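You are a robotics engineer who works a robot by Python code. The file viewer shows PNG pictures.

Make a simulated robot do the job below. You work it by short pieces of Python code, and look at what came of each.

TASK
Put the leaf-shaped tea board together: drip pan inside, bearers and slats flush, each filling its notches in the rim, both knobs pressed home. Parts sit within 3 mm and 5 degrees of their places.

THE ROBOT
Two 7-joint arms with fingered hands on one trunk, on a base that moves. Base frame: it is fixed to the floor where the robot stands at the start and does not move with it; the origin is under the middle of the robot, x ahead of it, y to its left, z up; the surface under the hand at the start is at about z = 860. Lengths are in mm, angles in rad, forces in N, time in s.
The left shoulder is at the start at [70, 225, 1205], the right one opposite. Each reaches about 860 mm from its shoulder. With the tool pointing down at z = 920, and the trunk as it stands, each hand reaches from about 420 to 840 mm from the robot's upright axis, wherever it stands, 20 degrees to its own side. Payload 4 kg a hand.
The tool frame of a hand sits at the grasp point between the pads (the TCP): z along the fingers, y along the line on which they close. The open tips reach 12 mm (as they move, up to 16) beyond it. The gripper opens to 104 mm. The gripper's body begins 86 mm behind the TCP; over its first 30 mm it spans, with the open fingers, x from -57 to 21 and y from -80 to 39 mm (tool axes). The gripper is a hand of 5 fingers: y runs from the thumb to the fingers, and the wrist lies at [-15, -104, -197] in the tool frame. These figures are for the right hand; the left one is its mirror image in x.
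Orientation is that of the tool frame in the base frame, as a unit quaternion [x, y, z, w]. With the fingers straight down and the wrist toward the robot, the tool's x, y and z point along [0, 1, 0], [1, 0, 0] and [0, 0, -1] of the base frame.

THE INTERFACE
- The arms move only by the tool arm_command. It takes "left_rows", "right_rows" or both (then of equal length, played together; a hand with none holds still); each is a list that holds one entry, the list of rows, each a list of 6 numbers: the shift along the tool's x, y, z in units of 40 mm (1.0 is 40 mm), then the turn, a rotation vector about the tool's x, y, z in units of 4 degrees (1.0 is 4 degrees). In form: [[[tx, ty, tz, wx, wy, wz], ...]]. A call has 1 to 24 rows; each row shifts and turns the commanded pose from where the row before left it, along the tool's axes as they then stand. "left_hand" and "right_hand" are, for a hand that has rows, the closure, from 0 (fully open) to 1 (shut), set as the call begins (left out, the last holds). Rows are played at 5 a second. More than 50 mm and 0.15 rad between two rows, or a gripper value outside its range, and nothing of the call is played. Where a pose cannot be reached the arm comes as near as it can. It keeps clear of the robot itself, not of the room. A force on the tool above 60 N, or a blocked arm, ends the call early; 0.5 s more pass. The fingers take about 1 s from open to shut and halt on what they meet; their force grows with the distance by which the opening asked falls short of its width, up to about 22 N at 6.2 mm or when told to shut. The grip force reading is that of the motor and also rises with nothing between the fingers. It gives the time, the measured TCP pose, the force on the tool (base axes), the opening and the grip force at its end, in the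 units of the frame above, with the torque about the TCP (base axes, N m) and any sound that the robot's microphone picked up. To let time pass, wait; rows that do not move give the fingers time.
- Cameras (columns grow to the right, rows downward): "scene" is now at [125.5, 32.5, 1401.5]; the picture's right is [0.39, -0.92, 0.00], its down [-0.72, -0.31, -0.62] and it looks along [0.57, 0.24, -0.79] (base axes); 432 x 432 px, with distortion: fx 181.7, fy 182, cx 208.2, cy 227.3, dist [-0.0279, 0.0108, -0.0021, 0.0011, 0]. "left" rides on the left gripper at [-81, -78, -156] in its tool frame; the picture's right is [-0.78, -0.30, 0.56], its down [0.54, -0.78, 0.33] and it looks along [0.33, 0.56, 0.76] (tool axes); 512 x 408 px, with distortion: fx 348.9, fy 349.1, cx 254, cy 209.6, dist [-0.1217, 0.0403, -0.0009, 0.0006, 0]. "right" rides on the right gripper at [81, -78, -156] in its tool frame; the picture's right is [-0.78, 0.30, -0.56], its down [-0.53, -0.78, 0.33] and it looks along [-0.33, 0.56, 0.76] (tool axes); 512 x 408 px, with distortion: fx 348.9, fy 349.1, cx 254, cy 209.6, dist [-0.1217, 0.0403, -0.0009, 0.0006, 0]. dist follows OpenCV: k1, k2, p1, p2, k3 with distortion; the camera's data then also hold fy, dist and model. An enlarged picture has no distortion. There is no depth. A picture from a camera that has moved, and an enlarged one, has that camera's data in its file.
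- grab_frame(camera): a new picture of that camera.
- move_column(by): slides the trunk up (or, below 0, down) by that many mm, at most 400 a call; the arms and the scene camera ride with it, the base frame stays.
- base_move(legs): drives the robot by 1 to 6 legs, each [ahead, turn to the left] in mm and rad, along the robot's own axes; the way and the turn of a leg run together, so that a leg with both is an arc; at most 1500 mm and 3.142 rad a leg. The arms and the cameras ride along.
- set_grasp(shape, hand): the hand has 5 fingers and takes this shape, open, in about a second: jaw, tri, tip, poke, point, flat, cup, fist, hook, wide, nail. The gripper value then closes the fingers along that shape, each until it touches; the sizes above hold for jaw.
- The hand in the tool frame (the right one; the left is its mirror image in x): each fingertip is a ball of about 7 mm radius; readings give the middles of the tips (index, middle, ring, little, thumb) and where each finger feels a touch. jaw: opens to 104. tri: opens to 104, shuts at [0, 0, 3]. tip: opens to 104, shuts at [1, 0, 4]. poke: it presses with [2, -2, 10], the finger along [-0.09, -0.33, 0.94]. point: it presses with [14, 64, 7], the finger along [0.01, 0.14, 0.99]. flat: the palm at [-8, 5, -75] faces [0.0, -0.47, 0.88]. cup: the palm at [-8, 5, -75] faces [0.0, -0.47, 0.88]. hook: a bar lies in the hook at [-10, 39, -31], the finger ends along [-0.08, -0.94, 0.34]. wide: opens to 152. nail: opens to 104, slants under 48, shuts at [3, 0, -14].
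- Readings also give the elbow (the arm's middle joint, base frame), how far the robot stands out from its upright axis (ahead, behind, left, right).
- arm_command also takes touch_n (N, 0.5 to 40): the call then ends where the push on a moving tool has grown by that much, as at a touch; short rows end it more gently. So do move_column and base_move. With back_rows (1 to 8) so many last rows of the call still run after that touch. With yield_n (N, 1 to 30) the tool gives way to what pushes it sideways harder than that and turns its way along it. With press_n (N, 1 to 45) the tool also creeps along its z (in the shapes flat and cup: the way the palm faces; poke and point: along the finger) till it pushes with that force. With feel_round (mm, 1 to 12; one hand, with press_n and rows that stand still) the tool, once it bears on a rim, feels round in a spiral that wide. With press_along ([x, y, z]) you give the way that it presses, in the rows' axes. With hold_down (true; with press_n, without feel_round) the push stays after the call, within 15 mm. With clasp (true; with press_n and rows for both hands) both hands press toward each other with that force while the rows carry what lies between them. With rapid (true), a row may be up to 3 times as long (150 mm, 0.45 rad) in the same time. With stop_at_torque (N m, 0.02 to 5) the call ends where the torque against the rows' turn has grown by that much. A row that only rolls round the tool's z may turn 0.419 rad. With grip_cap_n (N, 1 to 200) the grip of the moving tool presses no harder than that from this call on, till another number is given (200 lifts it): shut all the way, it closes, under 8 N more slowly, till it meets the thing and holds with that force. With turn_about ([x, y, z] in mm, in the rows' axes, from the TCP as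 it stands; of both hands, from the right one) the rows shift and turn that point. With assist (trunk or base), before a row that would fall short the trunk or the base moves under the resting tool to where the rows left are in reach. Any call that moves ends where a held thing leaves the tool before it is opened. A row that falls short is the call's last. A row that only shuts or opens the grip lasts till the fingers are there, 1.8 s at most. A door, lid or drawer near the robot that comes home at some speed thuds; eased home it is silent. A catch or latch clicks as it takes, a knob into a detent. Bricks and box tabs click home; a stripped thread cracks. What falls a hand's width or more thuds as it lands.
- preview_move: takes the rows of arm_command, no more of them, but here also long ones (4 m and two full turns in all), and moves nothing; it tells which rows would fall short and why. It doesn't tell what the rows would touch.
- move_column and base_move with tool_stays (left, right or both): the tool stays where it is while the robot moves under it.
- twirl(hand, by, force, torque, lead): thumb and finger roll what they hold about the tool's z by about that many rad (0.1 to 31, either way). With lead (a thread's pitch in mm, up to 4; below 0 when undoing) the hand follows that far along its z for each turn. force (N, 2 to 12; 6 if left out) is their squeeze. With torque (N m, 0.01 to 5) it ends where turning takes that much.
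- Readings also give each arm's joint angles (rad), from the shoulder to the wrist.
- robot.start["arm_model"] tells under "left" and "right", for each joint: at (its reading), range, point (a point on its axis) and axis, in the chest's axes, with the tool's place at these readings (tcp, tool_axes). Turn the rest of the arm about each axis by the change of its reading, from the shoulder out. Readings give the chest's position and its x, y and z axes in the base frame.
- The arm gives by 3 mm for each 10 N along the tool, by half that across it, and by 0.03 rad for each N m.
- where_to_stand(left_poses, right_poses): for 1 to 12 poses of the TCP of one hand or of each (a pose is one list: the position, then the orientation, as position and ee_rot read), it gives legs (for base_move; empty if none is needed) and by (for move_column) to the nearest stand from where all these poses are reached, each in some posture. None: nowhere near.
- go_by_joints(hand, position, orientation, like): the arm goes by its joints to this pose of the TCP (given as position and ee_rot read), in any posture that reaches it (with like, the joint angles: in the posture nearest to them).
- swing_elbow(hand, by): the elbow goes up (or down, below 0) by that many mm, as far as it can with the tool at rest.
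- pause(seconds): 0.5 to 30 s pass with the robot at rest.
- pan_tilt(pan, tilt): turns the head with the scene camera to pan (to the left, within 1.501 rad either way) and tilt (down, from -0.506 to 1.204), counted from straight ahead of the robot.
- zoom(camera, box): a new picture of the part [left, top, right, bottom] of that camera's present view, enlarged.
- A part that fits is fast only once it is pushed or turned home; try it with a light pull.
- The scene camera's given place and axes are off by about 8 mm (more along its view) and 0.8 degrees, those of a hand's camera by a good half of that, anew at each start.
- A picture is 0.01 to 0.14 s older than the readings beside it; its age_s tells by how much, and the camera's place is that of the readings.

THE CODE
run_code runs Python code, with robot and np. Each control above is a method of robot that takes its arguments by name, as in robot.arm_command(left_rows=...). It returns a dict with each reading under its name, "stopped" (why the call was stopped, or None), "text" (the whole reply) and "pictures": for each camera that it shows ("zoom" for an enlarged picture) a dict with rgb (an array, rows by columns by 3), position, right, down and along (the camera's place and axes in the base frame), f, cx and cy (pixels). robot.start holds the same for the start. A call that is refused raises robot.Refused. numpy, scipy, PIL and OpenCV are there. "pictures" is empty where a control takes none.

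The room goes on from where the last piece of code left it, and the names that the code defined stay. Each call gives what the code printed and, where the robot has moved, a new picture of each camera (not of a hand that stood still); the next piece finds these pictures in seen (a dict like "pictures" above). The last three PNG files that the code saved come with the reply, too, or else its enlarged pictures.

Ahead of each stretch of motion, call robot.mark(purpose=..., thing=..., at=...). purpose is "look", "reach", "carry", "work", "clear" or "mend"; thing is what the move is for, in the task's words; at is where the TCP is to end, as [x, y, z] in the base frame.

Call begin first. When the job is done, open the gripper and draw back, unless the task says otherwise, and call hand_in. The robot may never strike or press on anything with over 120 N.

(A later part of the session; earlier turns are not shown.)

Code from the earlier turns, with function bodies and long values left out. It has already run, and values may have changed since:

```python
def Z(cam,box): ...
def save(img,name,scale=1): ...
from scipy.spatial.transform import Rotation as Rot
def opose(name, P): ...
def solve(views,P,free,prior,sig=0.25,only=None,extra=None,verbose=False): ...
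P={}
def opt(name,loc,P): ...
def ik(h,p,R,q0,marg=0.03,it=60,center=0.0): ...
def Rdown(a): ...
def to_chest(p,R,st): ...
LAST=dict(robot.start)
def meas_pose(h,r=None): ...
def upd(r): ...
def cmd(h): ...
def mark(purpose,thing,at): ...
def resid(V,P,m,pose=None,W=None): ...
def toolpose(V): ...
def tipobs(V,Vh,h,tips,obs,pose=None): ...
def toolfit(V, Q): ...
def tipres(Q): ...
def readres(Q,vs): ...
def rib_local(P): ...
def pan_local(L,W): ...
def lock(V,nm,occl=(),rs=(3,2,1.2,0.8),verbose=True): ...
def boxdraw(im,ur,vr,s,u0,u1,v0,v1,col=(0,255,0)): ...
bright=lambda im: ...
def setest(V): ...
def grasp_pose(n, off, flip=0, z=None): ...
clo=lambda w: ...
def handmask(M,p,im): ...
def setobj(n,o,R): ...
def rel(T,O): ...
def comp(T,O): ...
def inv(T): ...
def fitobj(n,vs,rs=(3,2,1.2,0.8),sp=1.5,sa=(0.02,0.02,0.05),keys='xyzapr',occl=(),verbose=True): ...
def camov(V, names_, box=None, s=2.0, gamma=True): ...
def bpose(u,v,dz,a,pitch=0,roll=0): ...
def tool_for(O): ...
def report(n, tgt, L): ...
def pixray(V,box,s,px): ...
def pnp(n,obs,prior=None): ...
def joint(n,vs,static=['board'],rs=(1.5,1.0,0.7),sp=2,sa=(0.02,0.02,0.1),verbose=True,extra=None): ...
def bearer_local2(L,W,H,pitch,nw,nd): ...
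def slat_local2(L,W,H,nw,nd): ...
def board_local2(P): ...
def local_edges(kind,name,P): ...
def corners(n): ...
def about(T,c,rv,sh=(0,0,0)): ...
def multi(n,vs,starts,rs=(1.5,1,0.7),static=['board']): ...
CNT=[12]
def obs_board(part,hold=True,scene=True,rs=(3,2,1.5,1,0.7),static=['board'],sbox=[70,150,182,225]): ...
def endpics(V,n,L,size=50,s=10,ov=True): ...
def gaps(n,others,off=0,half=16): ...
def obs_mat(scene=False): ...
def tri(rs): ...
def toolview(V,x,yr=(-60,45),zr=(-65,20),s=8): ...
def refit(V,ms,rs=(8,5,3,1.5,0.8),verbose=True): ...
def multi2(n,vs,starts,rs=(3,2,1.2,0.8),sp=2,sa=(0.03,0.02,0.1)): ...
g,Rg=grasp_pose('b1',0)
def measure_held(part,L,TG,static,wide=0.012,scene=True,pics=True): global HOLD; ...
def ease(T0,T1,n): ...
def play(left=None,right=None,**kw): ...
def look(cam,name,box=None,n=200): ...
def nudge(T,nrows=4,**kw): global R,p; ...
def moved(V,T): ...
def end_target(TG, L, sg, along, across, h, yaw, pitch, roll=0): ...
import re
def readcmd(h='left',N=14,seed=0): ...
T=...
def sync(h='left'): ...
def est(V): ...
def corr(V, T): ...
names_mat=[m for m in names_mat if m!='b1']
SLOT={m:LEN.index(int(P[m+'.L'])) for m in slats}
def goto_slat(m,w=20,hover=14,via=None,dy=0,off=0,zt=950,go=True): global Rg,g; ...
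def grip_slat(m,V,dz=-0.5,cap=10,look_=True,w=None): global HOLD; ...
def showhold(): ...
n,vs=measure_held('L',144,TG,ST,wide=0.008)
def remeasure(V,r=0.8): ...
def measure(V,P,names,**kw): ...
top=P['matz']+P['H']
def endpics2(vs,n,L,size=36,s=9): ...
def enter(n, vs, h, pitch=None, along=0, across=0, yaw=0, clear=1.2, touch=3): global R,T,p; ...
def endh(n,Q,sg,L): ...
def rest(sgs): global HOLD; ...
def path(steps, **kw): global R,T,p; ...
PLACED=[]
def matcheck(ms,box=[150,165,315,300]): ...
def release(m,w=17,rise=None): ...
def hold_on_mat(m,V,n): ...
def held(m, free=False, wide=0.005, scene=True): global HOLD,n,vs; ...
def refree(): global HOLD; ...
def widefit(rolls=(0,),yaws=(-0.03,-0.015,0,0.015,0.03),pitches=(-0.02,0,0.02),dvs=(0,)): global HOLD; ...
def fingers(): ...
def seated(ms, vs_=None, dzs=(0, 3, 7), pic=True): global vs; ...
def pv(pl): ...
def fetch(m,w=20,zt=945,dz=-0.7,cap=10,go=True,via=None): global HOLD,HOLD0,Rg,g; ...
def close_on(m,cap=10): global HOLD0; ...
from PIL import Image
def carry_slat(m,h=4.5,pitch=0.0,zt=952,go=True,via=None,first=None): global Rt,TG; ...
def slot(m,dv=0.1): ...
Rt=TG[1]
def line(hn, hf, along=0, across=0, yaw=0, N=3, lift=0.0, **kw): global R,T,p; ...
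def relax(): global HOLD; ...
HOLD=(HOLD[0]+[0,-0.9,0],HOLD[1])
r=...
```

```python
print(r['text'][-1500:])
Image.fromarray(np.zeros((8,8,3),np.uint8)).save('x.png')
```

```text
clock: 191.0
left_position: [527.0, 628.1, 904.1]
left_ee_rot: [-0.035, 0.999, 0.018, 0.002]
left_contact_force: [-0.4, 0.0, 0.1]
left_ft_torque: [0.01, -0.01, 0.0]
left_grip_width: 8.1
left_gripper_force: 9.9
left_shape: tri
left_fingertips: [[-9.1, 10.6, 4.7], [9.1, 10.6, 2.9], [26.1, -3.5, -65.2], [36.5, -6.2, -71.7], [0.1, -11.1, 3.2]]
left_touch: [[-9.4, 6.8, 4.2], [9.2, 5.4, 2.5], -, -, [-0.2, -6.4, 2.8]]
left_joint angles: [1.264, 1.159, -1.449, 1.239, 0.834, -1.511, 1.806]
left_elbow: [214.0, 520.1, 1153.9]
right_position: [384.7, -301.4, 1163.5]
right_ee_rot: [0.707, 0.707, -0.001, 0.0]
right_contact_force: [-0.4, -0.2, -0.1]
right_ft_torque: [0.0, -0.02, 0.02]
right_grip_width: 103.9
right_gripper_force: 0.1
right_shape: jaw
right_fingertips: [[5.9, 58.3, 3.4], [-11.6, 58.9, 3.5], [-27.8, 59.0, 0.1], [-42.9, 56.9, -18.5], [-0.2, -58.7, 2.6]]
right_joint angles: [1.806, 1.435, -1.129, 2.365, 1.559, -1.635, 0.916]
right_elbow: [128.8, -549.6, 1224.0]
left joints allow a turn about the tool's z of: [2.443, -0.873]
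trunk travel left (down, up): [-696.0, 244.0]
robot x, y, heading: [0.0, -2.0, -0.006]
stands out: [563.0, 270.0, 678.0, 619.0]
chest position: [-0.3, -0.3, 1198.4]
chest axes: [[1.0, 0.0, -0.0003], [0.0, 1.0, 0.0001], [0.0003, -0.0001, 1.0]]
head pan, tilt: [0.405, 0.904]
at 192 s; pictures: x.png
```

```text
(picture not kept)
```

```python
print(to_chest(np.array([500.,600,900]),np.eye(3),(0,0,0,1200)))
print(to_chest(np.array([500.,600,900]),np.eye(3),(40,0,-0.3,1150)))
q0=np.array(LAST['left_joint angles'])
pc,Rc=to_chest(*cmd('left'),(0,0,0,1198.4))
print(ik('left',pc,Rc,q0))
a=Z('scene',[130,260,330,400]); save(bright(a['rgb']),'a.png',2)
```

```text
(array([ 500.,  600., -300.]), array([[1., 0., 0.],
       [0., 1., 0.],
       [0., 0., 1.]]))
(array([ 262.142661  ,  709.14118854, -250.        ]), array([[ 0.95533649, -0.29552021,  0.        ],
       [ 0.29552021,  0.95533649,  0.        ],
       [ 0.        ,  0.        ,  1.        ]]))
(array([ 1.26502832,  1.16105385, -1.44567943,  1.24009914,  0.83472539,
       -1.51452309,  1.80451871]), np.float64(0.006985484133443968), array([[ 6.98000000e+01,  1.54800000e+02,  1.00000000e-01],
       [ 6.98132704e+01,  2.24799998e+02,  1.09539389e-01],
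       [ 1.07348404e+02,  3.15598543e+02, -1.17406872e+01],
       [ 2.13194518e+02,  5.19617487e+02, -4.25707160e+01],
       [ 3.11746751e+02,  5.31963874e+02, -6.22306800e+01],
       [ 5.18208336e+02,  5.15919162e+02, -1.01301398e+02],
       [ 5.15943361e+02,  5.50391059e+02, -1.44072629e+02]]))
at 192 s; pictures: a.png
```

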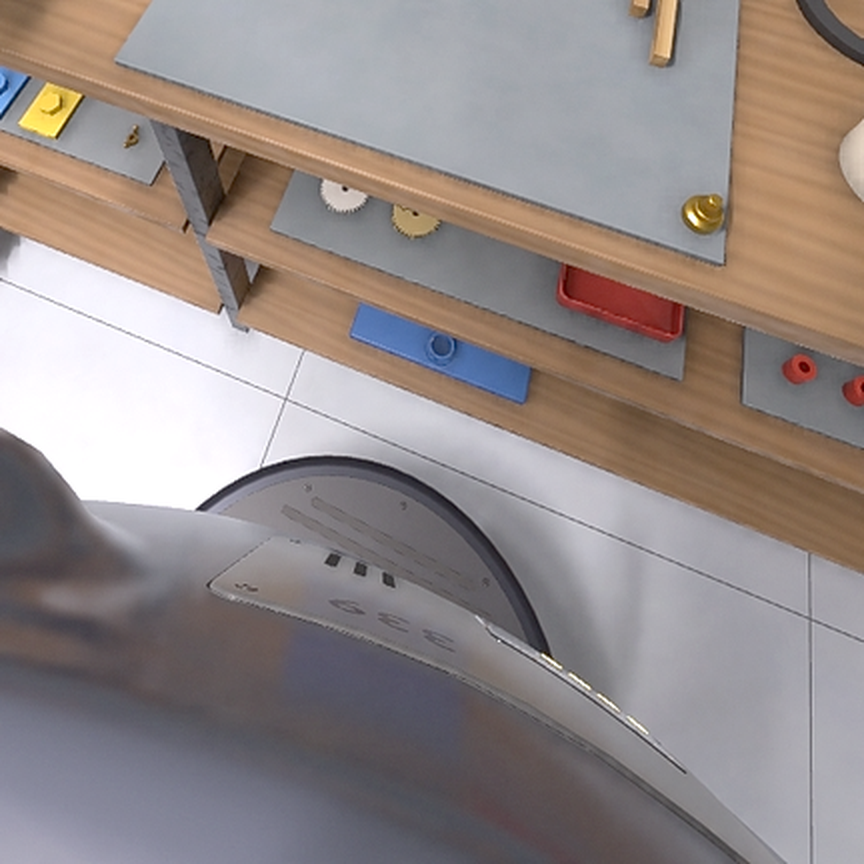

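```python
rng=np.array(robot.start['arm_model']['left']['range'])
def gp(m,z):
    a=P[m+'.a']+(np.pi if m in 'EFGH' and abs(P[m+'.a'])<1 else 0)
    p=opose(m,P)[0].copy(); p[2]=z; return p,Rdown(a+np.pi/2)
def sp(m,z):
    p=bpose(0,(SLOT[m]-6.5)*26,0,0)[0].copy(); p[2]=z; return p,Rdown(P['board.a']+np.pi/2)
qm=np.array([0.9,1.1,-1.0,1.2,0.6,-1.4,1.3])
def reach(T,st,h='left',seeds=None):
    best=None
    for q0_ in seeds or [qm,np.array([1.26,1.16,-1.45,1.24,0.83,-1.5,1.8]),np.array([0.6,0.6,-0.5,1.0,0.8,-1.2,0.0])]:
        q,err,_=ik(h,*to_chest(*T,st),q0_)
        if best is None or err<best[1]-0.05: best=(q,err)
    return best
for st in [(0,0,-0.3,1200),(0,0,-0.4,1150),(45,0,-0.2,1200),(45,0,-0.3,1200),(45,0,-0.2,1150),(45,0,-0.3,1150),(45,0,-0.4,1150),(45,0,-0.3,1120)]:
    s=''
    for m in 'DCBAEFGH':
        q,err=reach(gp(m,882),st); s+=' %s:%.0f/%.2f'%(m,err,q[3])
    s+=' |'
    for m in 'EDGC':
        q,err=reach(sp(m,945 if m=='E' else 905),st); s+=' s%d:%.0f/%.2f/%.2f'%(SLOT[m],err,q[3],q[5])
    print(st,s)
Image.fromarray(np.zeros((8,8,3),np.uint8)).save('x.png')
```

```text
(0, 0, -0.3, 1200)  D:0/1.48 C:0/1.39 B:0/1.11 A:0/0.79 E:0/1.09 F:0/1.20 G:0/0.48 H:22/0.10 | s3:0/1.70/-1.66 s6:0/1.48/-1.35 s11:0/0.98/-1.12 s13:0/0.63/-1.08
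(0, 0, -0.4, 1150)  D:0/1.62 C:0/1.53 B:0/1.29 A:0/1.02 E:0/1.27 F:0/1.38 G:0/0.83 H:0/0.51 | s3:0/1.75/-1.55 s6:0/1.54/-1.26 s11:0/1.04/-1.05 s13:0/0.70/-1.02
(45, 0, -0.2, 1200)  D:0/1.59 C:0/1.50 B:0/1.25 A:0/0.98 E:0/1.22 F:0/1.32 G:0/0.74 H:0/0.29 | s3:0/1.81/-1.70 s6:0/1.61/-1.42 s11:0/1.16/-1.19 s13:0/0.88/-1.11
(45, 0, -0.3, 1200)  D:0/1.68 C:0/1.60 B:0/1.37 A:0/1.12 E:0/1.34 F:0/1.44 G:0/0.94 H:0/0.68 | s3:0/1.86/-1.51 s6:0/1.64/-1.24 s11:0/1.18/-0.99 s13:0/0.89/-0.94
(45, 0, -0.2, 1150)  D:0/1.63 C:0/1.55 B:0/1.30 A:0/1.04 E:0/1.27 F:0/1.37 G:0/0.82 H:0/0.47 | s3:0/1.83/-1.83 s6:0/1.64/-1.51 s11:0/1.20/-1.31 s13:0/0.93/-1.21
(45, 0, -0.3, 1150)  D:0/1.73 C:0/1.65 B:0/1.42 A:0/1.18 E:0/1.39 F:0/1.49 G:0/1.00 H:0/0.76 | s3:0/1.87/-1.62 s6:0/1.68/-1.33 s11:0/1.22/-1.24 s13:0/0.94/-1.04
(45, 0, -0.4, 1150)  D:0/1.82 C:0/1.73 B:0/1.52 A:0/1.30 E:0/1.50 F:0/1.59 G:0/1.15 H:0/0.96 | s3:0/1.90/-1.70 s6:0/1.69/-1.17 s11:0/1.21/-0.94 s13:0/0.93/-1.06
(45, 0, -0.3, 1120)  D:0/1.75 C:0/1.66 B:0/1.43 A:0/1.20 E:0/1.41 F:0/1.50 G:0/1.02 H:0/0.79 | s3:0/1.87/-1.70 s6:0/1.69/-1.39 s11:0/1.23/-1.32 s13:0/0.96/-1.10
at 192 s; pictures: x.png
```

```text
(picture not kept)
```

```python
p,R=cmd('left'); mark('clear','slat',p+[0,0,46])
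r=play([(p+[0,0,z],R) for z in (10,28,46)])
mark('reach','slat',[733,437,950])
r=upd(robot.base_move(legs=[[45,-0.3]]))
print(re.search(r'robot x, y, heading.*\n.*\n.*\n.*',r['text']).group(0), r['stopped'])
a=sync('left'); print(a[0],meas_pose('left')[0])
```

```text
left t 193.3 pos [527.7 626.6 948.5] err [ 1.6 -1.1 -1. ] rot err [ 0.0028 -0.0012 -0.0024] F [0.0, -0.3, -0.3] T [0.0, -0.01, -0.01] w 16.6 gf 0.0 stopped None
robot x, y, heading: [44.7, -4.4, -0.302]
stands out: [561.0, 270.0, 681.0, 619.0]
chest position: [43.4, -6.3, 1200.2]
chest axes: [[0.955, -0.2966, 0.0003], [0.2966, 0.955, -0.0003], [-0.0002, 0.0003, 1.0]] None
n 23 rms 0.26 spread [0.5  0.24 0.36]
[732.54932202 436.37921114 948.1083047 ] [732.  437.3 947.3]
at 195 s; pictures: scene, right, left
```

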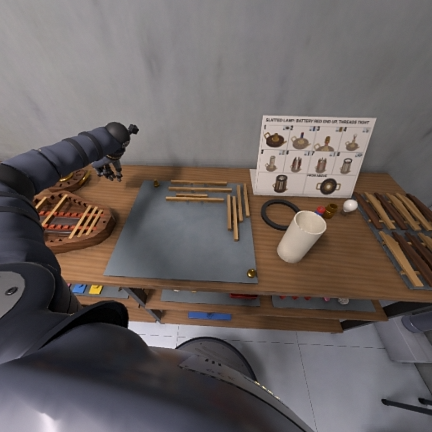

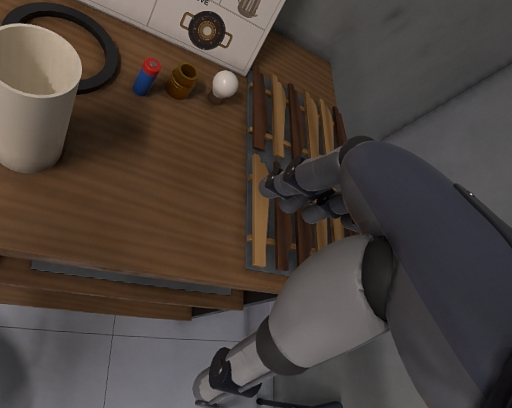

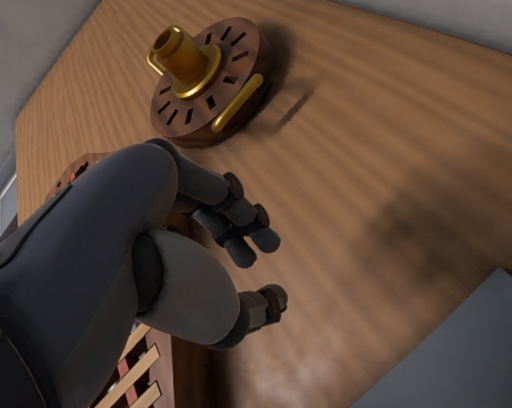

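```python
fingers()
V=goto_slat('D',w=20,hover=13,dy=-5.0,zt=945)
fingers()
save(camov(V,['D','C','B'],[170,60,512,370],2.0),'a.png')
```

```text
grip_width: 16.6 | gripper_force: 0.2 | shape: tri | fingertips: [[-9.2, 15.7, 3.8], [9.5, 15.2, 2.6], [24.5, -6.4, -55.4], [35.9, -8.2, -61.5], [1.8, -15.8, 2.6]] | 
13 rows; in reach
left t 198.3 pos [712.4 111.8 897.3] err [ 0.4 -0.5  0.8] rot err [ 0.0028  0.0001 -0.0011] F [0.7, 0.1, 0.6] T [0.04, 0.01, 0.0] w 20.3 gf 0.0 stopped None
n 102 med|e| 0.058 inl 0.99
l80 [ 4.0000e-04 -4.0000e-04  1.0000e-03 -2.5300e-02 -1.1095e+00  2.3881e+00] [-0.6 -0.1 -1.  -0.2  0.4  0.4]
D score 37.5/44 moved [-0.11 -0.06] -0.0004
off grasp (tool axes) [ -0.53  -0.5  -12.84] [0.0025 0.001  0.0001] vs cmd [-0.03 -0.56  0.04] [('C', 10.6, [-81.0, 51.0])]
grip_width: 20.3 | gripper_force: 0.0 | shape: tri | fingertips: [[-8.7, 16.8, 4.1], [8.4, 17.2, 3.4], [24.5, -6.4, -55.4], [35.9, -8.2, -61.5], [-0.5, -17.7, 2.8]] |
at 198 s; pictures: scene, left, a.png
```

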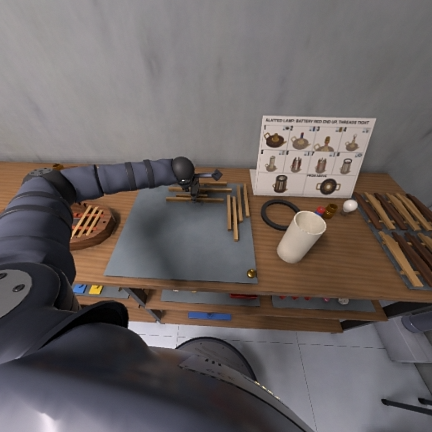

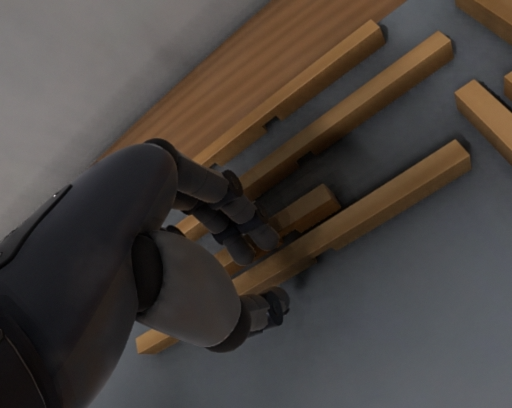

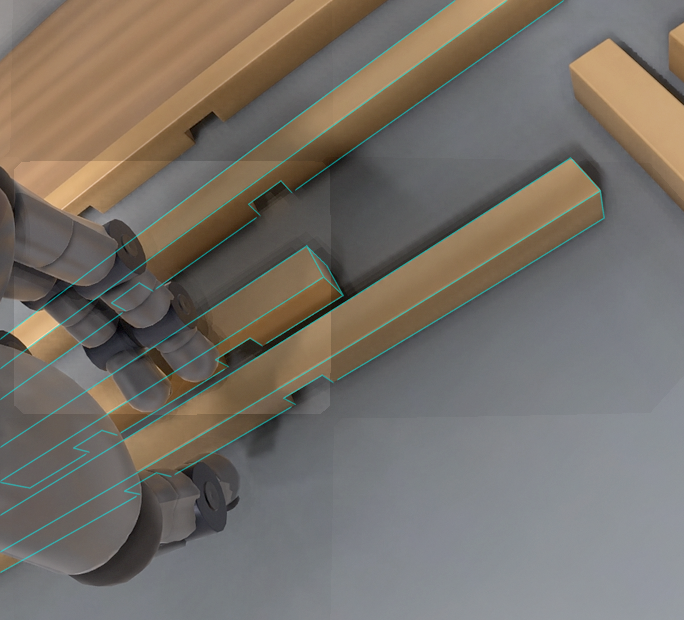

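```python
def rake(m,V,dist=23,z0=8.5,z1=6.2,sgn=-1,touch=6):
    global g,Rg
    A=est(V); c=cmd('left'); y=Rg[:,1]*sgn
    def at(d,z): return (c[0]+y*d+np.array([0,0,top+z-A[0][2]]),c[1])
    pl=[at(0,z0),at(1.5,(z0+z1)/2-0.3),at(5,z1)]+[at(d,z1) for d in np.linspace(5,dist,4)[1:]]
    mark('work','slat',pl[-1][0])
    r=play(pl,touch_n=touch)
    if r['stopped']: sync()
    fingers()
    return r
def refind(m,shifts,yaws=(-0.06,-0.03,0,0.03,0.06),others=None):
    # find a slat that has slid on the mat, with the hand camera
    global g,Rg
    i=CNT[0];CNT[0]+=1; V=look('left','l%d'%i); lock(V,[x for x in names_mat if x!=m and x not in (others or [])],occl=names_mat,verbose=False)
    for mm,sh in [(m,shifts)]+[(o,(-4,-2,0,2,4)) for o in (others or [])]:
        x0,y0,a0=[P[mm+'.'+k] for k in 'xya']; best=None; ks=[mm+'.'+k for k in 'xya']
        for s in sh:
            for da in yaws:
                P[ks[0]],P[ks[1]],P[ks[2]]=x0-np.sin(a0)*s,y0+np.cos(a0)*s,a0+da
                pr={k:(P[k],sd) for k,sd in zip(ks,(3,3,0.05))}
                for r_ in (2.5,1.5,0.8):
                    measure(V,P,[mm],r=r_,occl=names_mat); solve([V],P,ks,pr,sig=max(0.2,r_*0.15),only=[mm])
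                e=np.concatenate([resid(V,P,q) for q in V['meas'] if q['name']==mm]+[np.zeros(0)]); sc=float(np.exp(-(e/0.25)**2).sum())
                if best is None or sc>best[0]: best=(sc,len(e),[P[k] for k in ks])
        for k,v in zip(ks,best[2]): P[k]=v
        d=np.array([P[ks[0]]-x0,P[ks[1]]-y0]); print(mm,'score %.0f/%d'%best[:2],'moved along %.1f across %.1f yaw %.3f'%(d@[np.cos(a0),np.sin(a0)],d@[-np.sin(a0),np.cos(a0)],P[ks[2]]-a0))
    g,Rg=grasp_pose(m,0); A=est(V)
    print('off grasp (tool axes)',np.round(Rg.T@(A[0]-g),2),np.round(Rot.from_matrix(A[1]@Rg.T).as_rotvec(),4),gaps(m,names_mat))
    save(camov(V,names_mat,[170,60,512,370],2.0),'a.png')
    return V
r=rake('D',V,dist=23)
V=refind('D',(-10,-14,-18,-22,-26),others=['C'])
```

```text
left t 200.0 pos [687.9 109.9 889.3] err [-1.1 -0.8 -0.5] rot err [ 0.0029 -0.0027  0.0002] F [-0.3, -0.7, -0.1] T [-0.02, -0.02, -0.01] w 19.3 gf 0.0 stopped None
grip_width: 19.3 | gripper_force: 0.0 | shape: tri | fingertips: [[-8.7, 16.8, 4.1], [8.5, 16.5, 4.0], [24.5, -6.4, -55.4], [35.9, -8.2, -61.5], [-0.5, -17.7, 2.8]] | 
D score 14/21 moved along -0.8 across -24.2 yaw 0.027
C score 10/12 moved along -0.1 across 1.1 yaw 0.013
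off grasp (tool axes) [-1.68 -4.38 -5.79] [ 0.0023 -0.0014 -0.0253] [('C', 36.1, [-79.0, 53.0])]
at 200 s; pictures: scene, left, a.png
```

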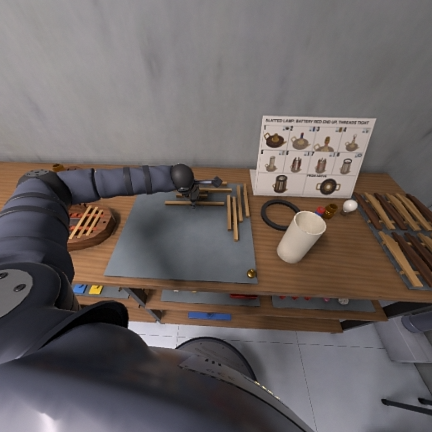

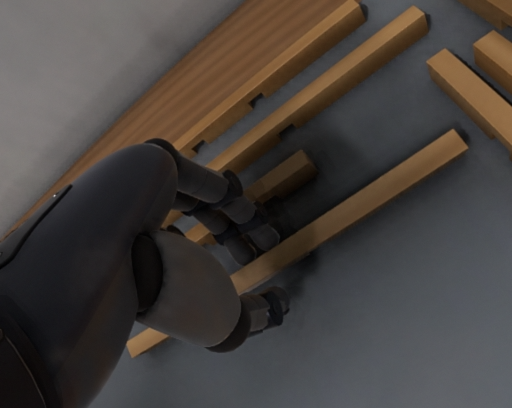

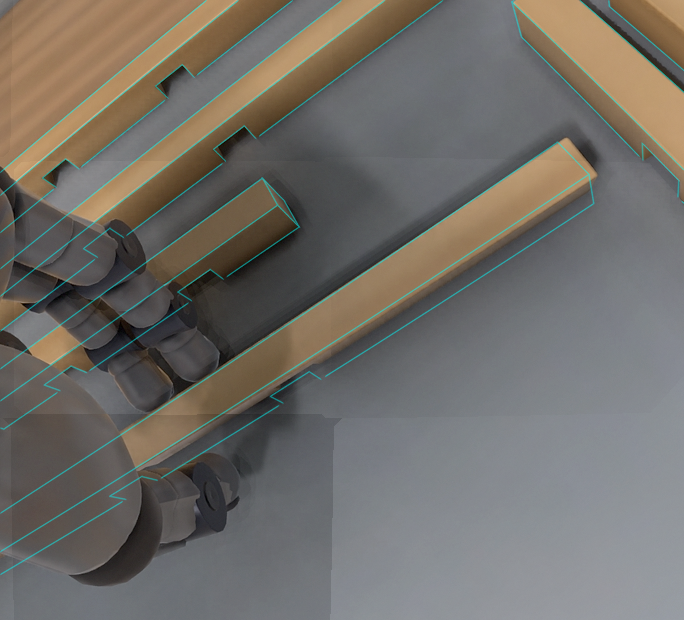

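```python
O=opose('D',P); best=None; n='D@t'
for roll in (0.3,0.45,0.6,0.8):
    for s in (0,3,6,9):
        piv=opt('D',(0,-6+s,-15.4),P); Q=Rot.from_rotvec(O[1][:,0]*roll).as_matrix(); o=O[0]+O[1][:,1]*s
        setobj(n,piv+Q@(o-piv),Q@O[1]); ks=[n+'.'+k for k in 'xyzapr']
        ex=lambda Q_: np.array([(opt(n,(sx*100,-6,-15.4),Q_)[2]-P['matz'])/0.1 for sx in (-1,1)])
        pr={k:(P[k],sd) for k,sd in zip(ks,(3,3,3,0.04,0.02,0.1))}
        for r_ in (2.5,1.5,0.8):
            measure(V,P,[n],r=r_); solve([V],P,ks,pr,sig=max(0.2,r_*0.15),only=[n],extra=ex)
        e=np.concatenate([resid(V,P,q) for q in V['meas'] if q['name']==n]); sc=float(np.exp(-(e/0.25)**2).sum())
        if best is None or sc>best[0]: best=(sc,len(e),opose(n,P))
setobj(n,*best[2]); print(best[:2],[round(P[n+'.'+k],3) for k in 'xyzapr'])
A=est(V); print('pivot edge in tool',np.round(A[1].T@(opt(n,(0,-6,-15.4),P)-A[0]),1),'top edges',np.round(A[1].T@(opt(n,(0,-6,0),P)-A[0]),1),np.round(A[1].T@(opt(n,(0,6,0),P)-A[0]),1))
save(camov(V,[n],[170,60,512,370],2.0),'a.png')
```

```text
(15.38225366465266, 21) [np.float64(692.915), np.float64(110.089), np.float64(884.775), np.float64(-1.481), np.float64(0.0), np.float64(0.323)]
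pivot edge in tool [ 0.2  3.1 21.2] top edges [ 0.1 -1.8  6.6] [0.3 9.6 2.8]
at 200 s; pictures: a.png
```

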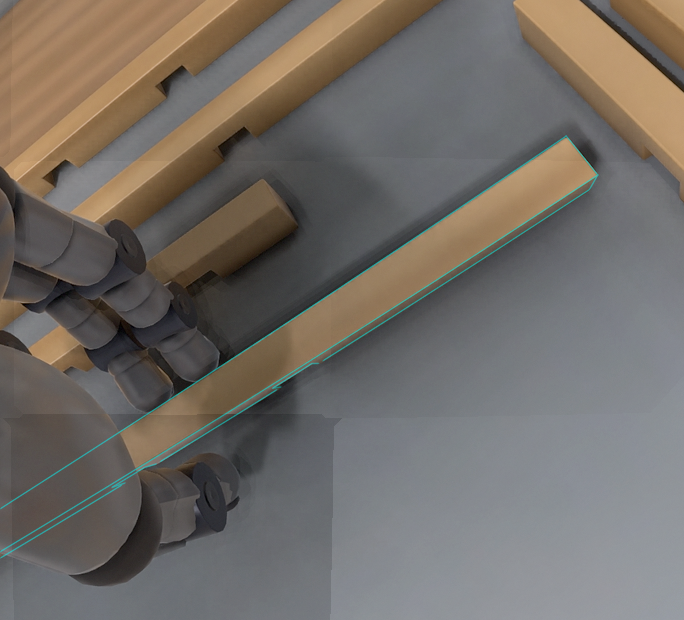

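```python
a0=P[n+'.a']; piv=opt(n,(0,-6,-15.4),P)
P['D.x'],P['D.y'],P['D.a']=piv[0]-6*np.sin(a0),piv[1]+6*np.cos(a0),a0
def sink_on(m,V,w=None,dz=-0.5,first=0.6,cap=10):
    global g,Rg
    g,Rg=grasp_pose(m,0); t=g.copy(); t[2]=top+dz
    T=corr(V,(t,Rg)); c=cmd('left'); zs=np.linspace(c[0][2],T[0][2],max(3,int(np.ceil((c[0][2]-T[0][2])/3.5))+1))
    E=ease(c,(np.array([T[0][0],T[0][1],c[0][2]]),T[1]),3)
    pl=E+[(np.array([T[0][0],T[0][1],z]),T[1]) for z in zs[1:]]
    print(gaps(m,names_mat)); mark('reach','slat',t)
    r=play(pl,touch_n=5,lh=None if w is None else clo(w))
    if r['stopped']: sync(); return None,None
    return close_on(m,cap)
V,n=sink_on('D',V)
```

```text
[('C', 31.3, [-81.0, 51.0])]
left t 201.5 pos [700.1 112.2 884.4] err [2.  0.6 0.9] rot err [ 0.0037 -0.0028 -0.0025] F [-0.1, -0.6, 1.6] T [0.02, -0.03, -0.01] w 19.4 gf 0.1 stopped None
left t 203.0 pos [700.1 112.3 884.2] err [2.  0.7 0.7] rot err [ 0.0066 -0.0026 -0.0025] F [-0.3, 0.4, -0.3] T [0.0, 0.0, 0.0] w 7.1 gf 9.9 stopped None
grip_width: 7.1 | gripper_force: 9.9 | shape: tri | fingertips: [[-8.6, 10.8, 4.1], [8.9, 9.9, 4.0], [24.8, -6.6, -60.8], [36.2, -6.8, -67.4], [0.4, -11.7, 3.1]] | touch: [[-7.8, 5.9, 3.9], [9.3, 4.8, 4.1], -, -, [0.2, -7.8, 3.1]]
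[('A', 27, 0.08), ('B', 24, 0.06), ('C', 11, 0.46), ('E', 11, 0.07), ('F', 4, 0.13), ('G', 1, 0.1)] tool-cmd [-0.02 -0.55 -0.62]
score 48.8/54 hold [-0.25  0.1  -0.75] yaw,pitch,roll [ 0.0367 -0.0037 -0.044 ]
at 203 s; pictures: scene, left, a.png
```

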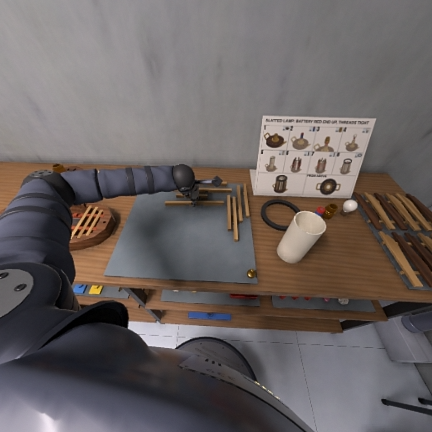

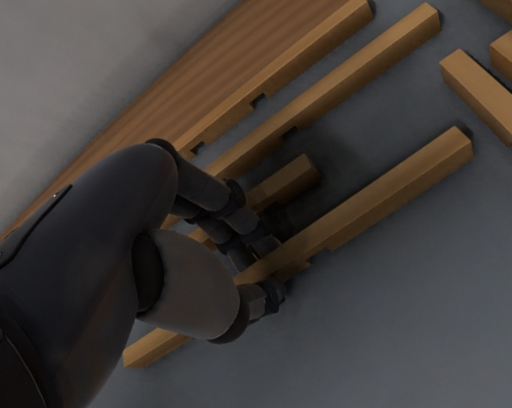

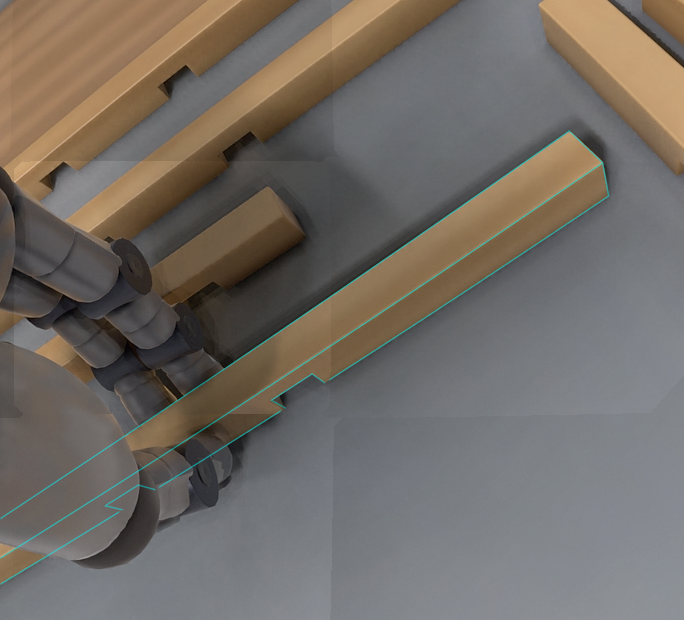

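```python
def relaxed(k=0.3,y0=-0.01):
    global HOLD
    Rn=np.array([[-1.,0,0],[0,1,0],[0,0,-1]])
    y,p_,r_=Rot.from_matrix(Rn.T@HOLD[1]).as_euler('ZYX')
    HOLD=(np.array([HOLD[0][0],min(HOLD[0][1],0.0),HOLD[0][2]]),Rn@Rot.from_euler('ZYX',[y0+(y-y0)*k,p_,r_*0.6]).as_matrix()); print('ypr',np.round([y,p_,r_],3))
relaxed()
S=seen['scene']
def spx(X):
    d=np.array(X)-S['position']; x,y=d@S['right']/(d@S['along']),d@S['down']/(d@S['along']); k=1-0.0279*(x*x+y*y)+0.0108*(x*x+y*y)**2
    return S['cx']+S['f']*x*k,S['cy']+S['f']*y*k
pp=np.array([spx(bpose(u,v,dz,0)[0]) for u,v in [(-150,40),(150,40),(-75,-190),(75,-190),(-75,190),(75,190),(0,225),(0,-225)] for dz in (0,25)]); print(pp.min(0),pp.max(0))
SBOX=[int(max(0,pp[:,0].min()-3)),int(pp[:,1].min()-3),int(pp[:,0].max()+4),int(pp[:,1].max()+4)]
r=carry_slat('D',h=6.5,pitch=0.0,zt=945)
if r is not None: e=held('D')
```

```text
ypr [ 0.037 -0.004 -0.044]
[-30.77120055 188.04440541] [105.64784483 257.29127255]
18 rows; in reach
left t 207.0 pos [527.8 603.3 926.6] err [0.5 1.3 0.2] rot err [-0.0003  0.0016 -0.004 ] F [-1.0, -0.3, 0.1] T [-0.01, -0.02, 0.02] w 5.4 gf 9.6 stopped None
left_fingertips: [[-7.5, 9.8, 3.7], [8.9, 9.9, 4.0], [24.9, -3.7, -64.8], [37.3, -5.4, -69.9], [0.4, -11.7, 3.1]]
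left_touch: [[-8.0, 6.2, 4.0], [9.1, 4.8, 3.7], -, -, [0.0, -6.5, 2.3]] [1.196, 1.801, -1.529, 1.648, 0.967, -1.429, 1.915]
D@83 score 102/140 [('l83', 61, 0.03), ('s83', 99, 0.11)] sd yaw 0.0011 pitch 0.0014
 -x end (along, across, bottom height) [ 0.39 -2.43  4.13]  +x end [0.25 4.45 8.67]  yaw,pitch,roll [ 0.0287 -0.0189 -0.0156]
 hold vs grasp [-0.04 -0.18  0.12] [-0.0007 -0.0204  0.0021] tool-cmd [0.41 1.22 0.22] [-0.0004  0.0023 -0.0036]
at 207 s; pictures: scene, left, a.png
```

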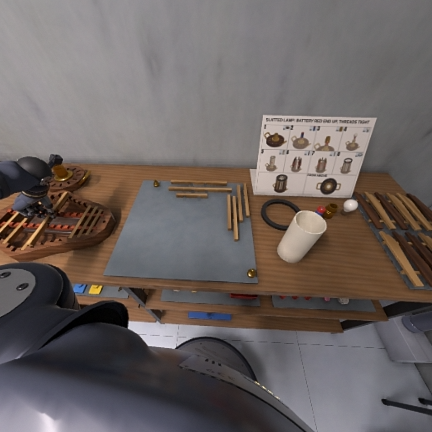

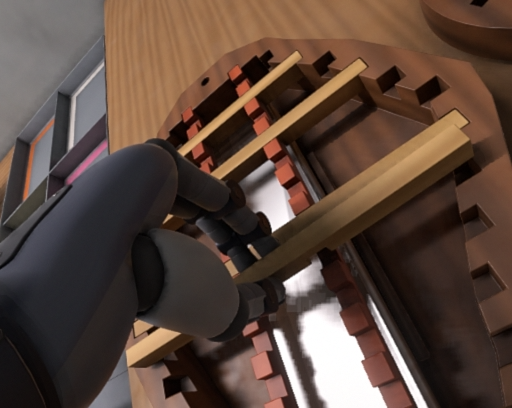

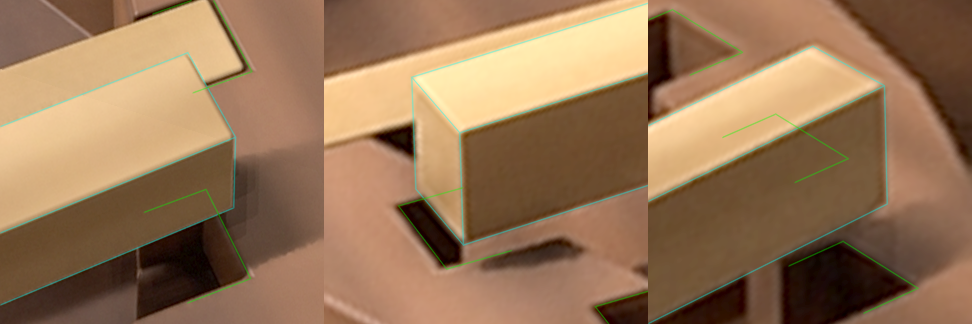

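```python
r=line(3.7,1.2,along=-0.2,N=3)
e=held('D'); moved(vs[0],T)
```

```text
left t 207.9 pos [527.5 600.9 923.5] err [0.2 0.2 1.1] rot err [-0.0006 -0.004  -0.0011] F [0.6, 0.6, -0.2] T [0.03, -0.01, -0.03] w 5.4 gf 9.9 stopped None
D@84 score 109/143 [('l84', 62, 0.05), ('s84', 103, 0.07)] sd yaw 0.0011 pitch 0.0013
 -x end (along, across, bottom height) [-0.24 -1.57  3.58]  +x end [-0.24 -0.44  2.42]  yaw,pitch,roll [0.0047 0.0048 0.0035]
 hold vs grasp [-0.05 -0.14  0.18] [-0.0003 -0.0203  0.006 ] tool-cmd [0.35 0.11 0.82] [-0.0005 -0.0033  0.0007]
moved [-0.21 -2.33 -3.33] [ 0.0148  0.0239 -0.0244] asked [-0.08 -1.22 -3.93] [ 0.0151  0.0295 -0.0286]
at 208 s; pictures: scene, left, a.png
```

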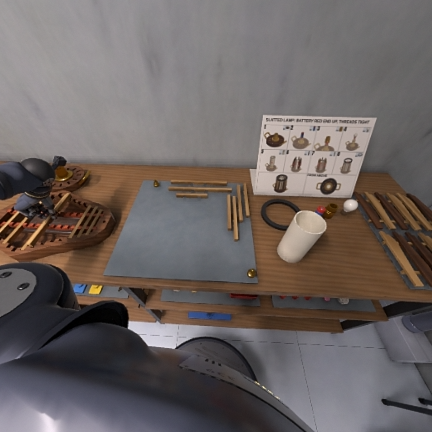

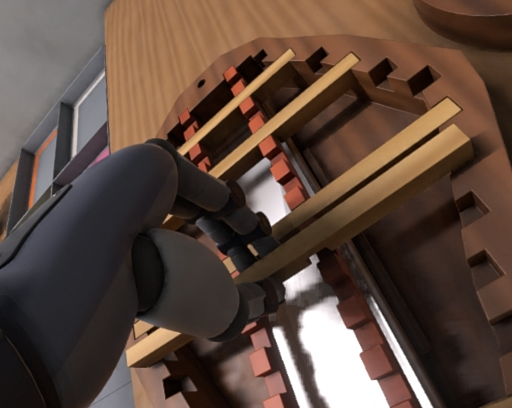

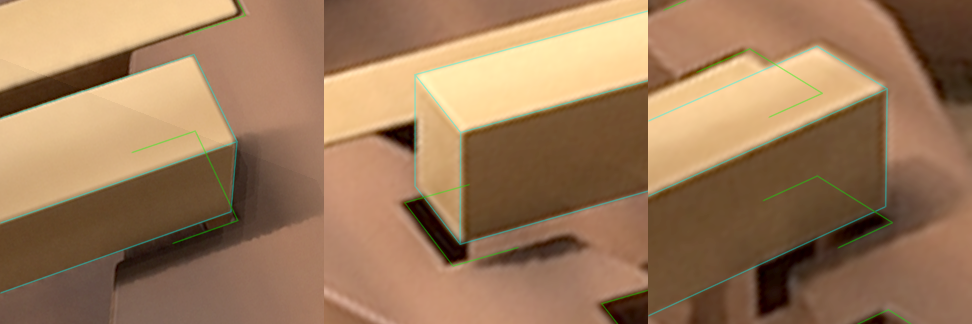

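```python
r=line(3.1,1.0,along=-0.2,across=-0.15,N=2)
e=held('D'); moved(vs[0],T)
```

```text
left t 208.5 pos [527.8 602.3 922. ] err [0.4 0.7 0.5] rot err [0.0011 0.0003 0.0057] F [0.3, -0.1, -1.7] T [0.01, -0.02, -0.03] w 5.4 gf 9.9 stopped None
D@85 score 109/143 [('l85', 61, 0.05), ('s85', 99, 0.07)] sd yaw 0.0011 pitch 0.0013
 -x end (along, across, bottom height) [-0.21 -0.75  3.12]  +x end [-0.24  0.53 -0.25]  yaw,pitch,roll [0.0053 0.014  0.0014]
 hold vs grasp [-0.08 -0.12  0.19] [-0.0001 -0.02    0.0053] tool-cmd [0.37 0.12 0.21] [0.0013 0.0019 0.0058]
moved [ 0.12  0.91 -1.55] [-0.0014  0.0089  0.0004] asked [ 0.1   0.91 -0.95] [-0.0035  0.0039 -0.0047]
at 209 s; pictures: scene, a.png
```

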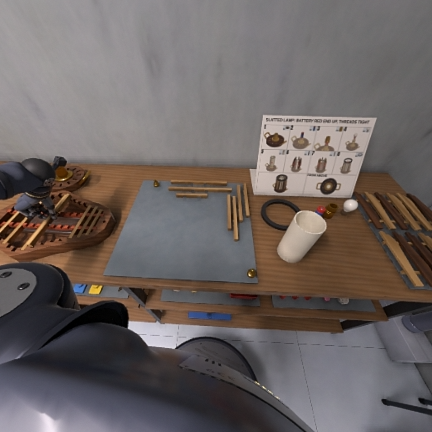

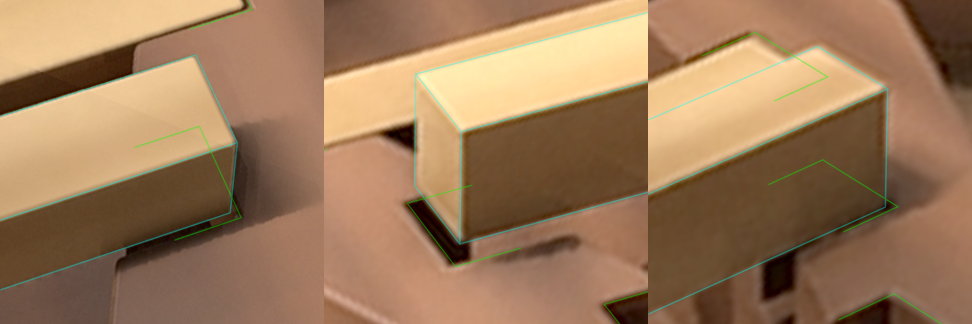

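```python
r=path([(0,0.05,0.0,-0.0052,0),(0,0.05,-1.0,-0.0052,0),(0,0.05,-2.0,-0.0052,0)],touch_n=2.5)
e=held('D'); moved(vs[0],T)
```

```text
left t 209.5 pos [528.6 602.  920.2] err [1.2 0.3 0.7] rot err [0.0009 0.0024 0.001 ] F [0.2, 0.2, -0.7] T [0.0, 0.02, -0.02] w 5.5 gf 9.8 stopped None
D@86 score 107/143 [('l86', 61, 0.05), ('s86', 98, 0.08)] sd yaw 0.0011 pitch 0.0013
 -x end (along, across, bottom height) [0.33 0.42 0.13]  +x end [ 0.33 -0.03 -0.66]  yaw,pitch,roll [-0.0019  0.0033  0.0001]
 hold vs grasp [ 0.   -0.07  0.24] [ 0.0015 -0.031   0.0042] tool-cmd [0.82 0.36 0.56] [0.001  0.0021 0.0021]
moved [ 0.46  0.27 -1.65] [-0.0003  0.0003 -0.0088] asked [ 0.    0.05 -2.  ] [-0.     -0.     -0.0052]
at 210 s; pictures: scene, a.png
```

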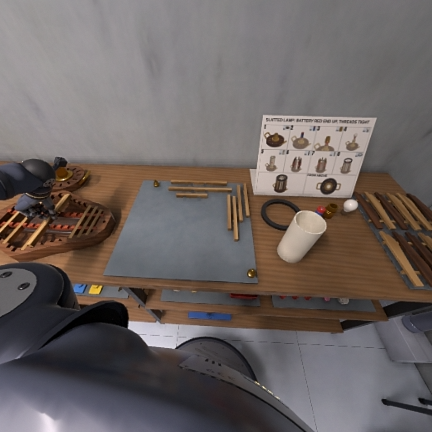

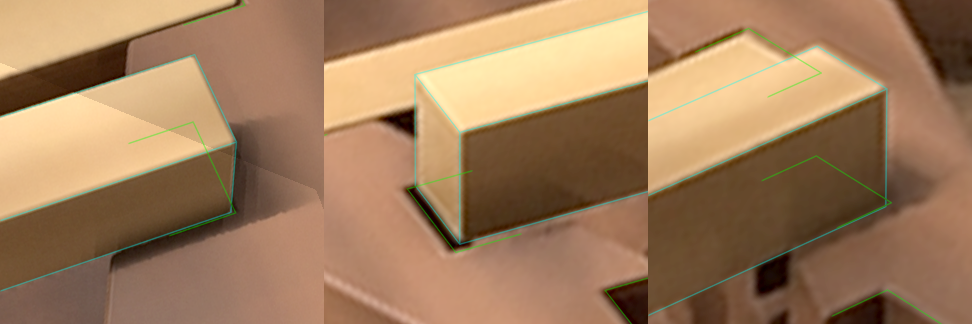

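```python
r=path([(-0.3,-0.3,0.0,0.001,0),(-0.3,-0.3,-1.4,0.001,0),(-0.3,-0.3,-3.0,0.001,0)],touch_n=2.5)
e=held('D'); moved(vs[0],T)
```

```text
left t 210.4 pos [527.3 602.5 916. ] err [ 0.2  1.1 -0.5] rot err [ 0.0009  0.0024 -0.    ] F [0.0, -0.6, -0.9] T [0.02, 0.02, -0.02] w 6.0 gf 10.2 stopped None
D@87 score 107/140 [('l87', 61, 0.05), ('s87', 101, 0.08)] sd yaw 0.0012 pitch 0.0014
 -x end (along, across, bottom height) [-0.65 -0.14 -1.76]  +x end [-0.67  0.73 -4.79]  yaw,pitch,roll [ 0.0036  0.0126 -0.0062]
 hold vs grasp [-0.03 -0.03 -0.09] [ 0.0069 -0.0219 -0.0035] tool-cmd [0.21 0.8  0.22] [0.0022 0.0023 0.0013]
moved [-0.89  0.17 -3.34] [0.0012 0.0001 0.0001] asked [-0.3 -0.3 -3. ] [ 0.    -0.     0.001]
at 210 s; pictures: scene, left, a.png
```

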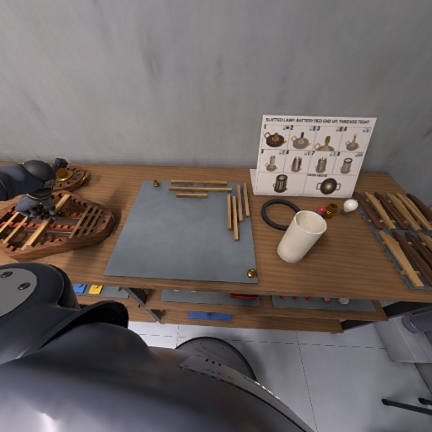

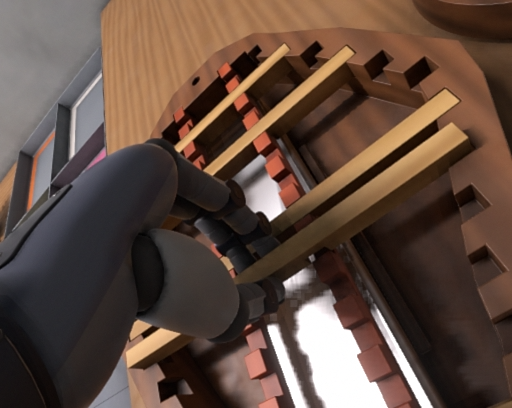

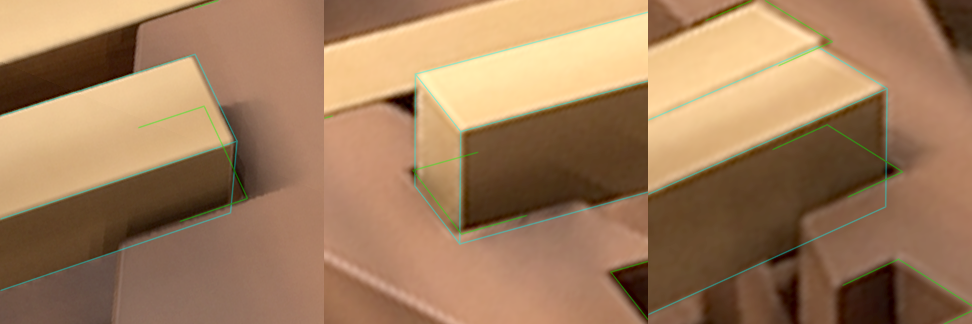

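```python
r=path([(0.4,-0.3,-1.5,-0.002,-0.007),(0.45,-0.35,-3.2,-0.002,-0.011),(0.45,-0.35,-4.8,-0.002,-0.011),(0.45,-0.35,-6.0,-0.002,-0.011)],touch_n=2.5)
fingers()
e=held('D'); moved(vs[0],T)
```

```text
left t 211.7 pos [528.  601.6 910.7] err [0.5 0.5 0.2] rot err [0.0023 0.0034 0.0018] F [-0.4, -0.3, -0.7] T [0.02, 0.07, 0.02] w 6.0 gf 10.4 stopped None
grip_width: 6.0 | gripper_force: 10.4 | shape: tri | fingertips: [[-7.5, 9.8, 3.7], [10.1, 10.3, 4.2], [24.9, -3.7, -64.8], [37.3, -5.4, -69.9], [0.4, -11.7, 3.1]] | touch: [[-8.0, 6.0, 4.5], [9.5, 7.0, 3.6], -, -, [-0.5, -7.0, 3.0]]
D@88 score 96/138 [('l88', 60, 0.06), ('s88', 97, 0.11)] sd yaw 0.0014 pitch 0.0017
 -x end (along, across, bottom height) [ 0.37 -0.21 -8.44]  +x end [ 0.37 -0.19 -9.48]  yaw,pitch,roll [ 0.0001  0.0043 -0.003 ]
 hold vs grasp [-0.22 -0.06 -0.13] [ 0.0041 -0.0218 -0.0005] tool-cmd [0.57 0.67 0.51] [0.0025 0.0049 0.0026]
moved [ 0.72 -0.5  -5.72] [ 0.0005 -0.0084 -0.0007] asked [ 0.37 -0.35 -6.  ] [ 0.    -0.011 -0.002]
at 212 s; pictures: scene, left, a.png
```

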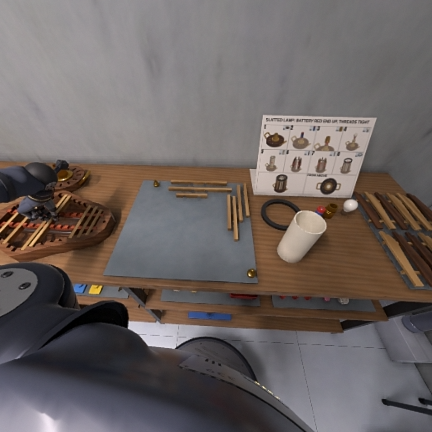

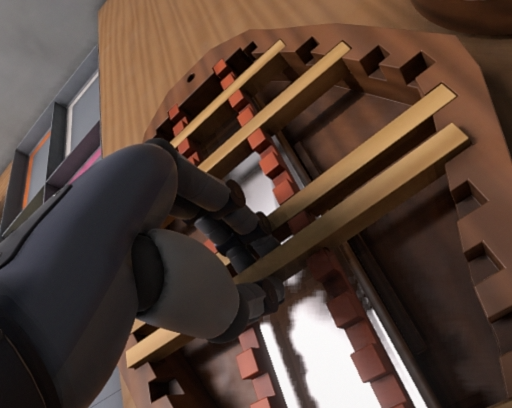

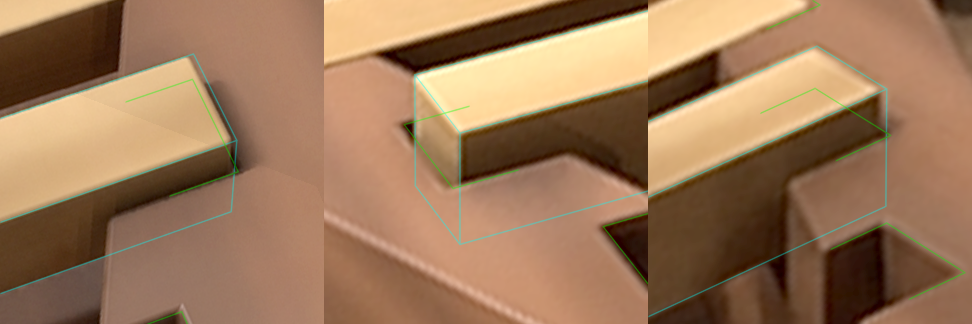

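```python
def drop(m,shift=-1.2,w=13):
    p,R=cmd('left'); v=Rt[:,1]; mark('clear','slat',p+[0,0,16])
    r=play([(p+v*shift*0.5+[0,0,0.5],R),(p+v*shift+[0,0,2.5],R),(p+v*shift+[0,0,8],R),(p+v*shift+[0,0,16],R)],lh=clo(w)); fingers()
    setobj(m+'@f',*bpose(0,(SLOT[m]-6.5)*26,0,0)); PLACED.append(m+'@f')
    return seated([m],dzs=(0,3,7))
o=drop('D')
```

```text
left t 213.4 pos [529.1 600.  926.9] err [1.6 0.1 0.4] rot err [0.0023 0.0034 0.0018] F [1.1, -0.2, 0.2] T [-0.02, 0.02, -0.03] w 12.8 gf 0.0 stopped None
grip_width: 12.8 | gripper_force: 0.0 | shape: tri | fingertips: [[-9.3, 13.9, 4.9], [8.9, 14.1, 4.0], [24.5, -8.2, -57.7], [36.0, -7.9, -63.5], [-0.6, -13.7, 3.1]] | 
D score 66/82 top at near end [-0.1 -0.1  0.3] far end [-0.1 -0.3  0.3]
at 213 s; pictures: scene, left, a.png
```

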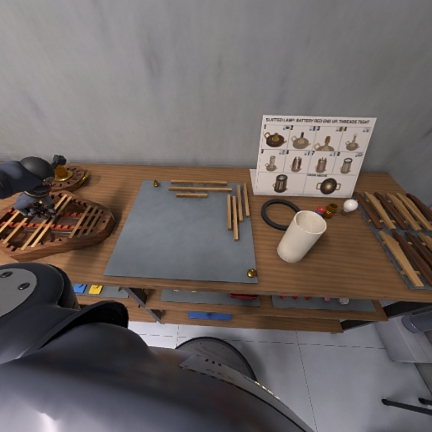

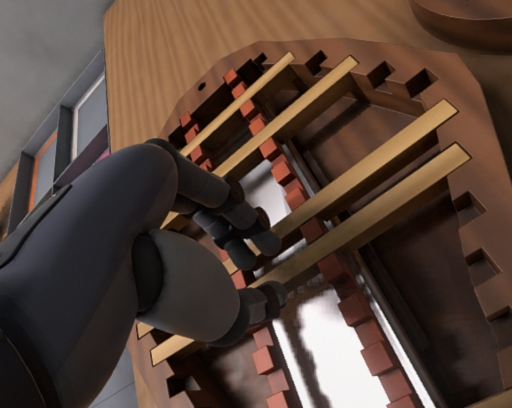

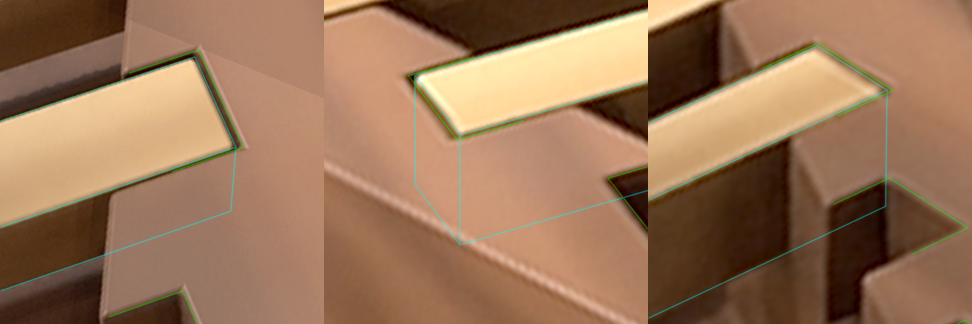

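```python
mark('look','tea board',cmd('left')[0])
r=upd(robot.pan_tilt(pan=0.70,tilt=0.904))
S=robot.grab_frame(camera='scene')['pictures']['scene']
pp=np.array([spx(bpose(u,v,dz,0)[0]) for u,v in [(-150,40),(150,40),(-75,-190),(75,-190),(-75,190),(75,190),(0,225),(0,-225)] for dz in (0,25)]); print(pp.min(0),pp.max(0))
SBOX=[int(max(0,pp[:,0].min()-3)),int(pp[:,1].min()-3),int(pp[:,0].max()+4),int(pp[:,1].max()+4)]
V=goto_slat('C',w=16,hover=13,dy=-0.5,zt=945)
fingers()
save(camov(V,['C','B','A'],[170,60,512,370],2.0),'a.png')
```

```text
[ 52.15358702 165.40636266] [156.1020449  217.31574513]
15 rows; in reach
left t 218.1 pos [740.5 128.7 895.8] err [ 1.3 -0.5 -0.7] rot err [0.0042 0.0016 0.0003] F [-0.1, 0.0, 0.0] T [0.0, -0.02, 0.01] w 15.3 gf 0.0 stopped None
n 67 med|e| 0.126 inl 0.97
l90 [ 0.0019  0.001  -0.0007 -0.3098  0.1916  0.6234] [-1.4 -0.5 -0.   0.5  0.6  1.5]
C score 23.9/29 moved [0.84 0.24] 0.0003
off grasp (tool axes) [  0.07  -0.61 -12.12] [0.0053 0.0029 0.0029] vs cmd [ 0.2  -0.9  -0.68] [('B', 28.6, [-107.0, 169.0])]
grip_width: 15.3 | gripper_force: 0.0 | shape: tri | fingertips: [[-9.6, 15.2, 4.2], [8.2, 15.3, 4.4], [24.4, -6.6, -55.7], [35.6, -7.9, -61.3], [-0.3, -16.3, 3.3]] |
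at 218 s; pictures: scene, left, a.png
```

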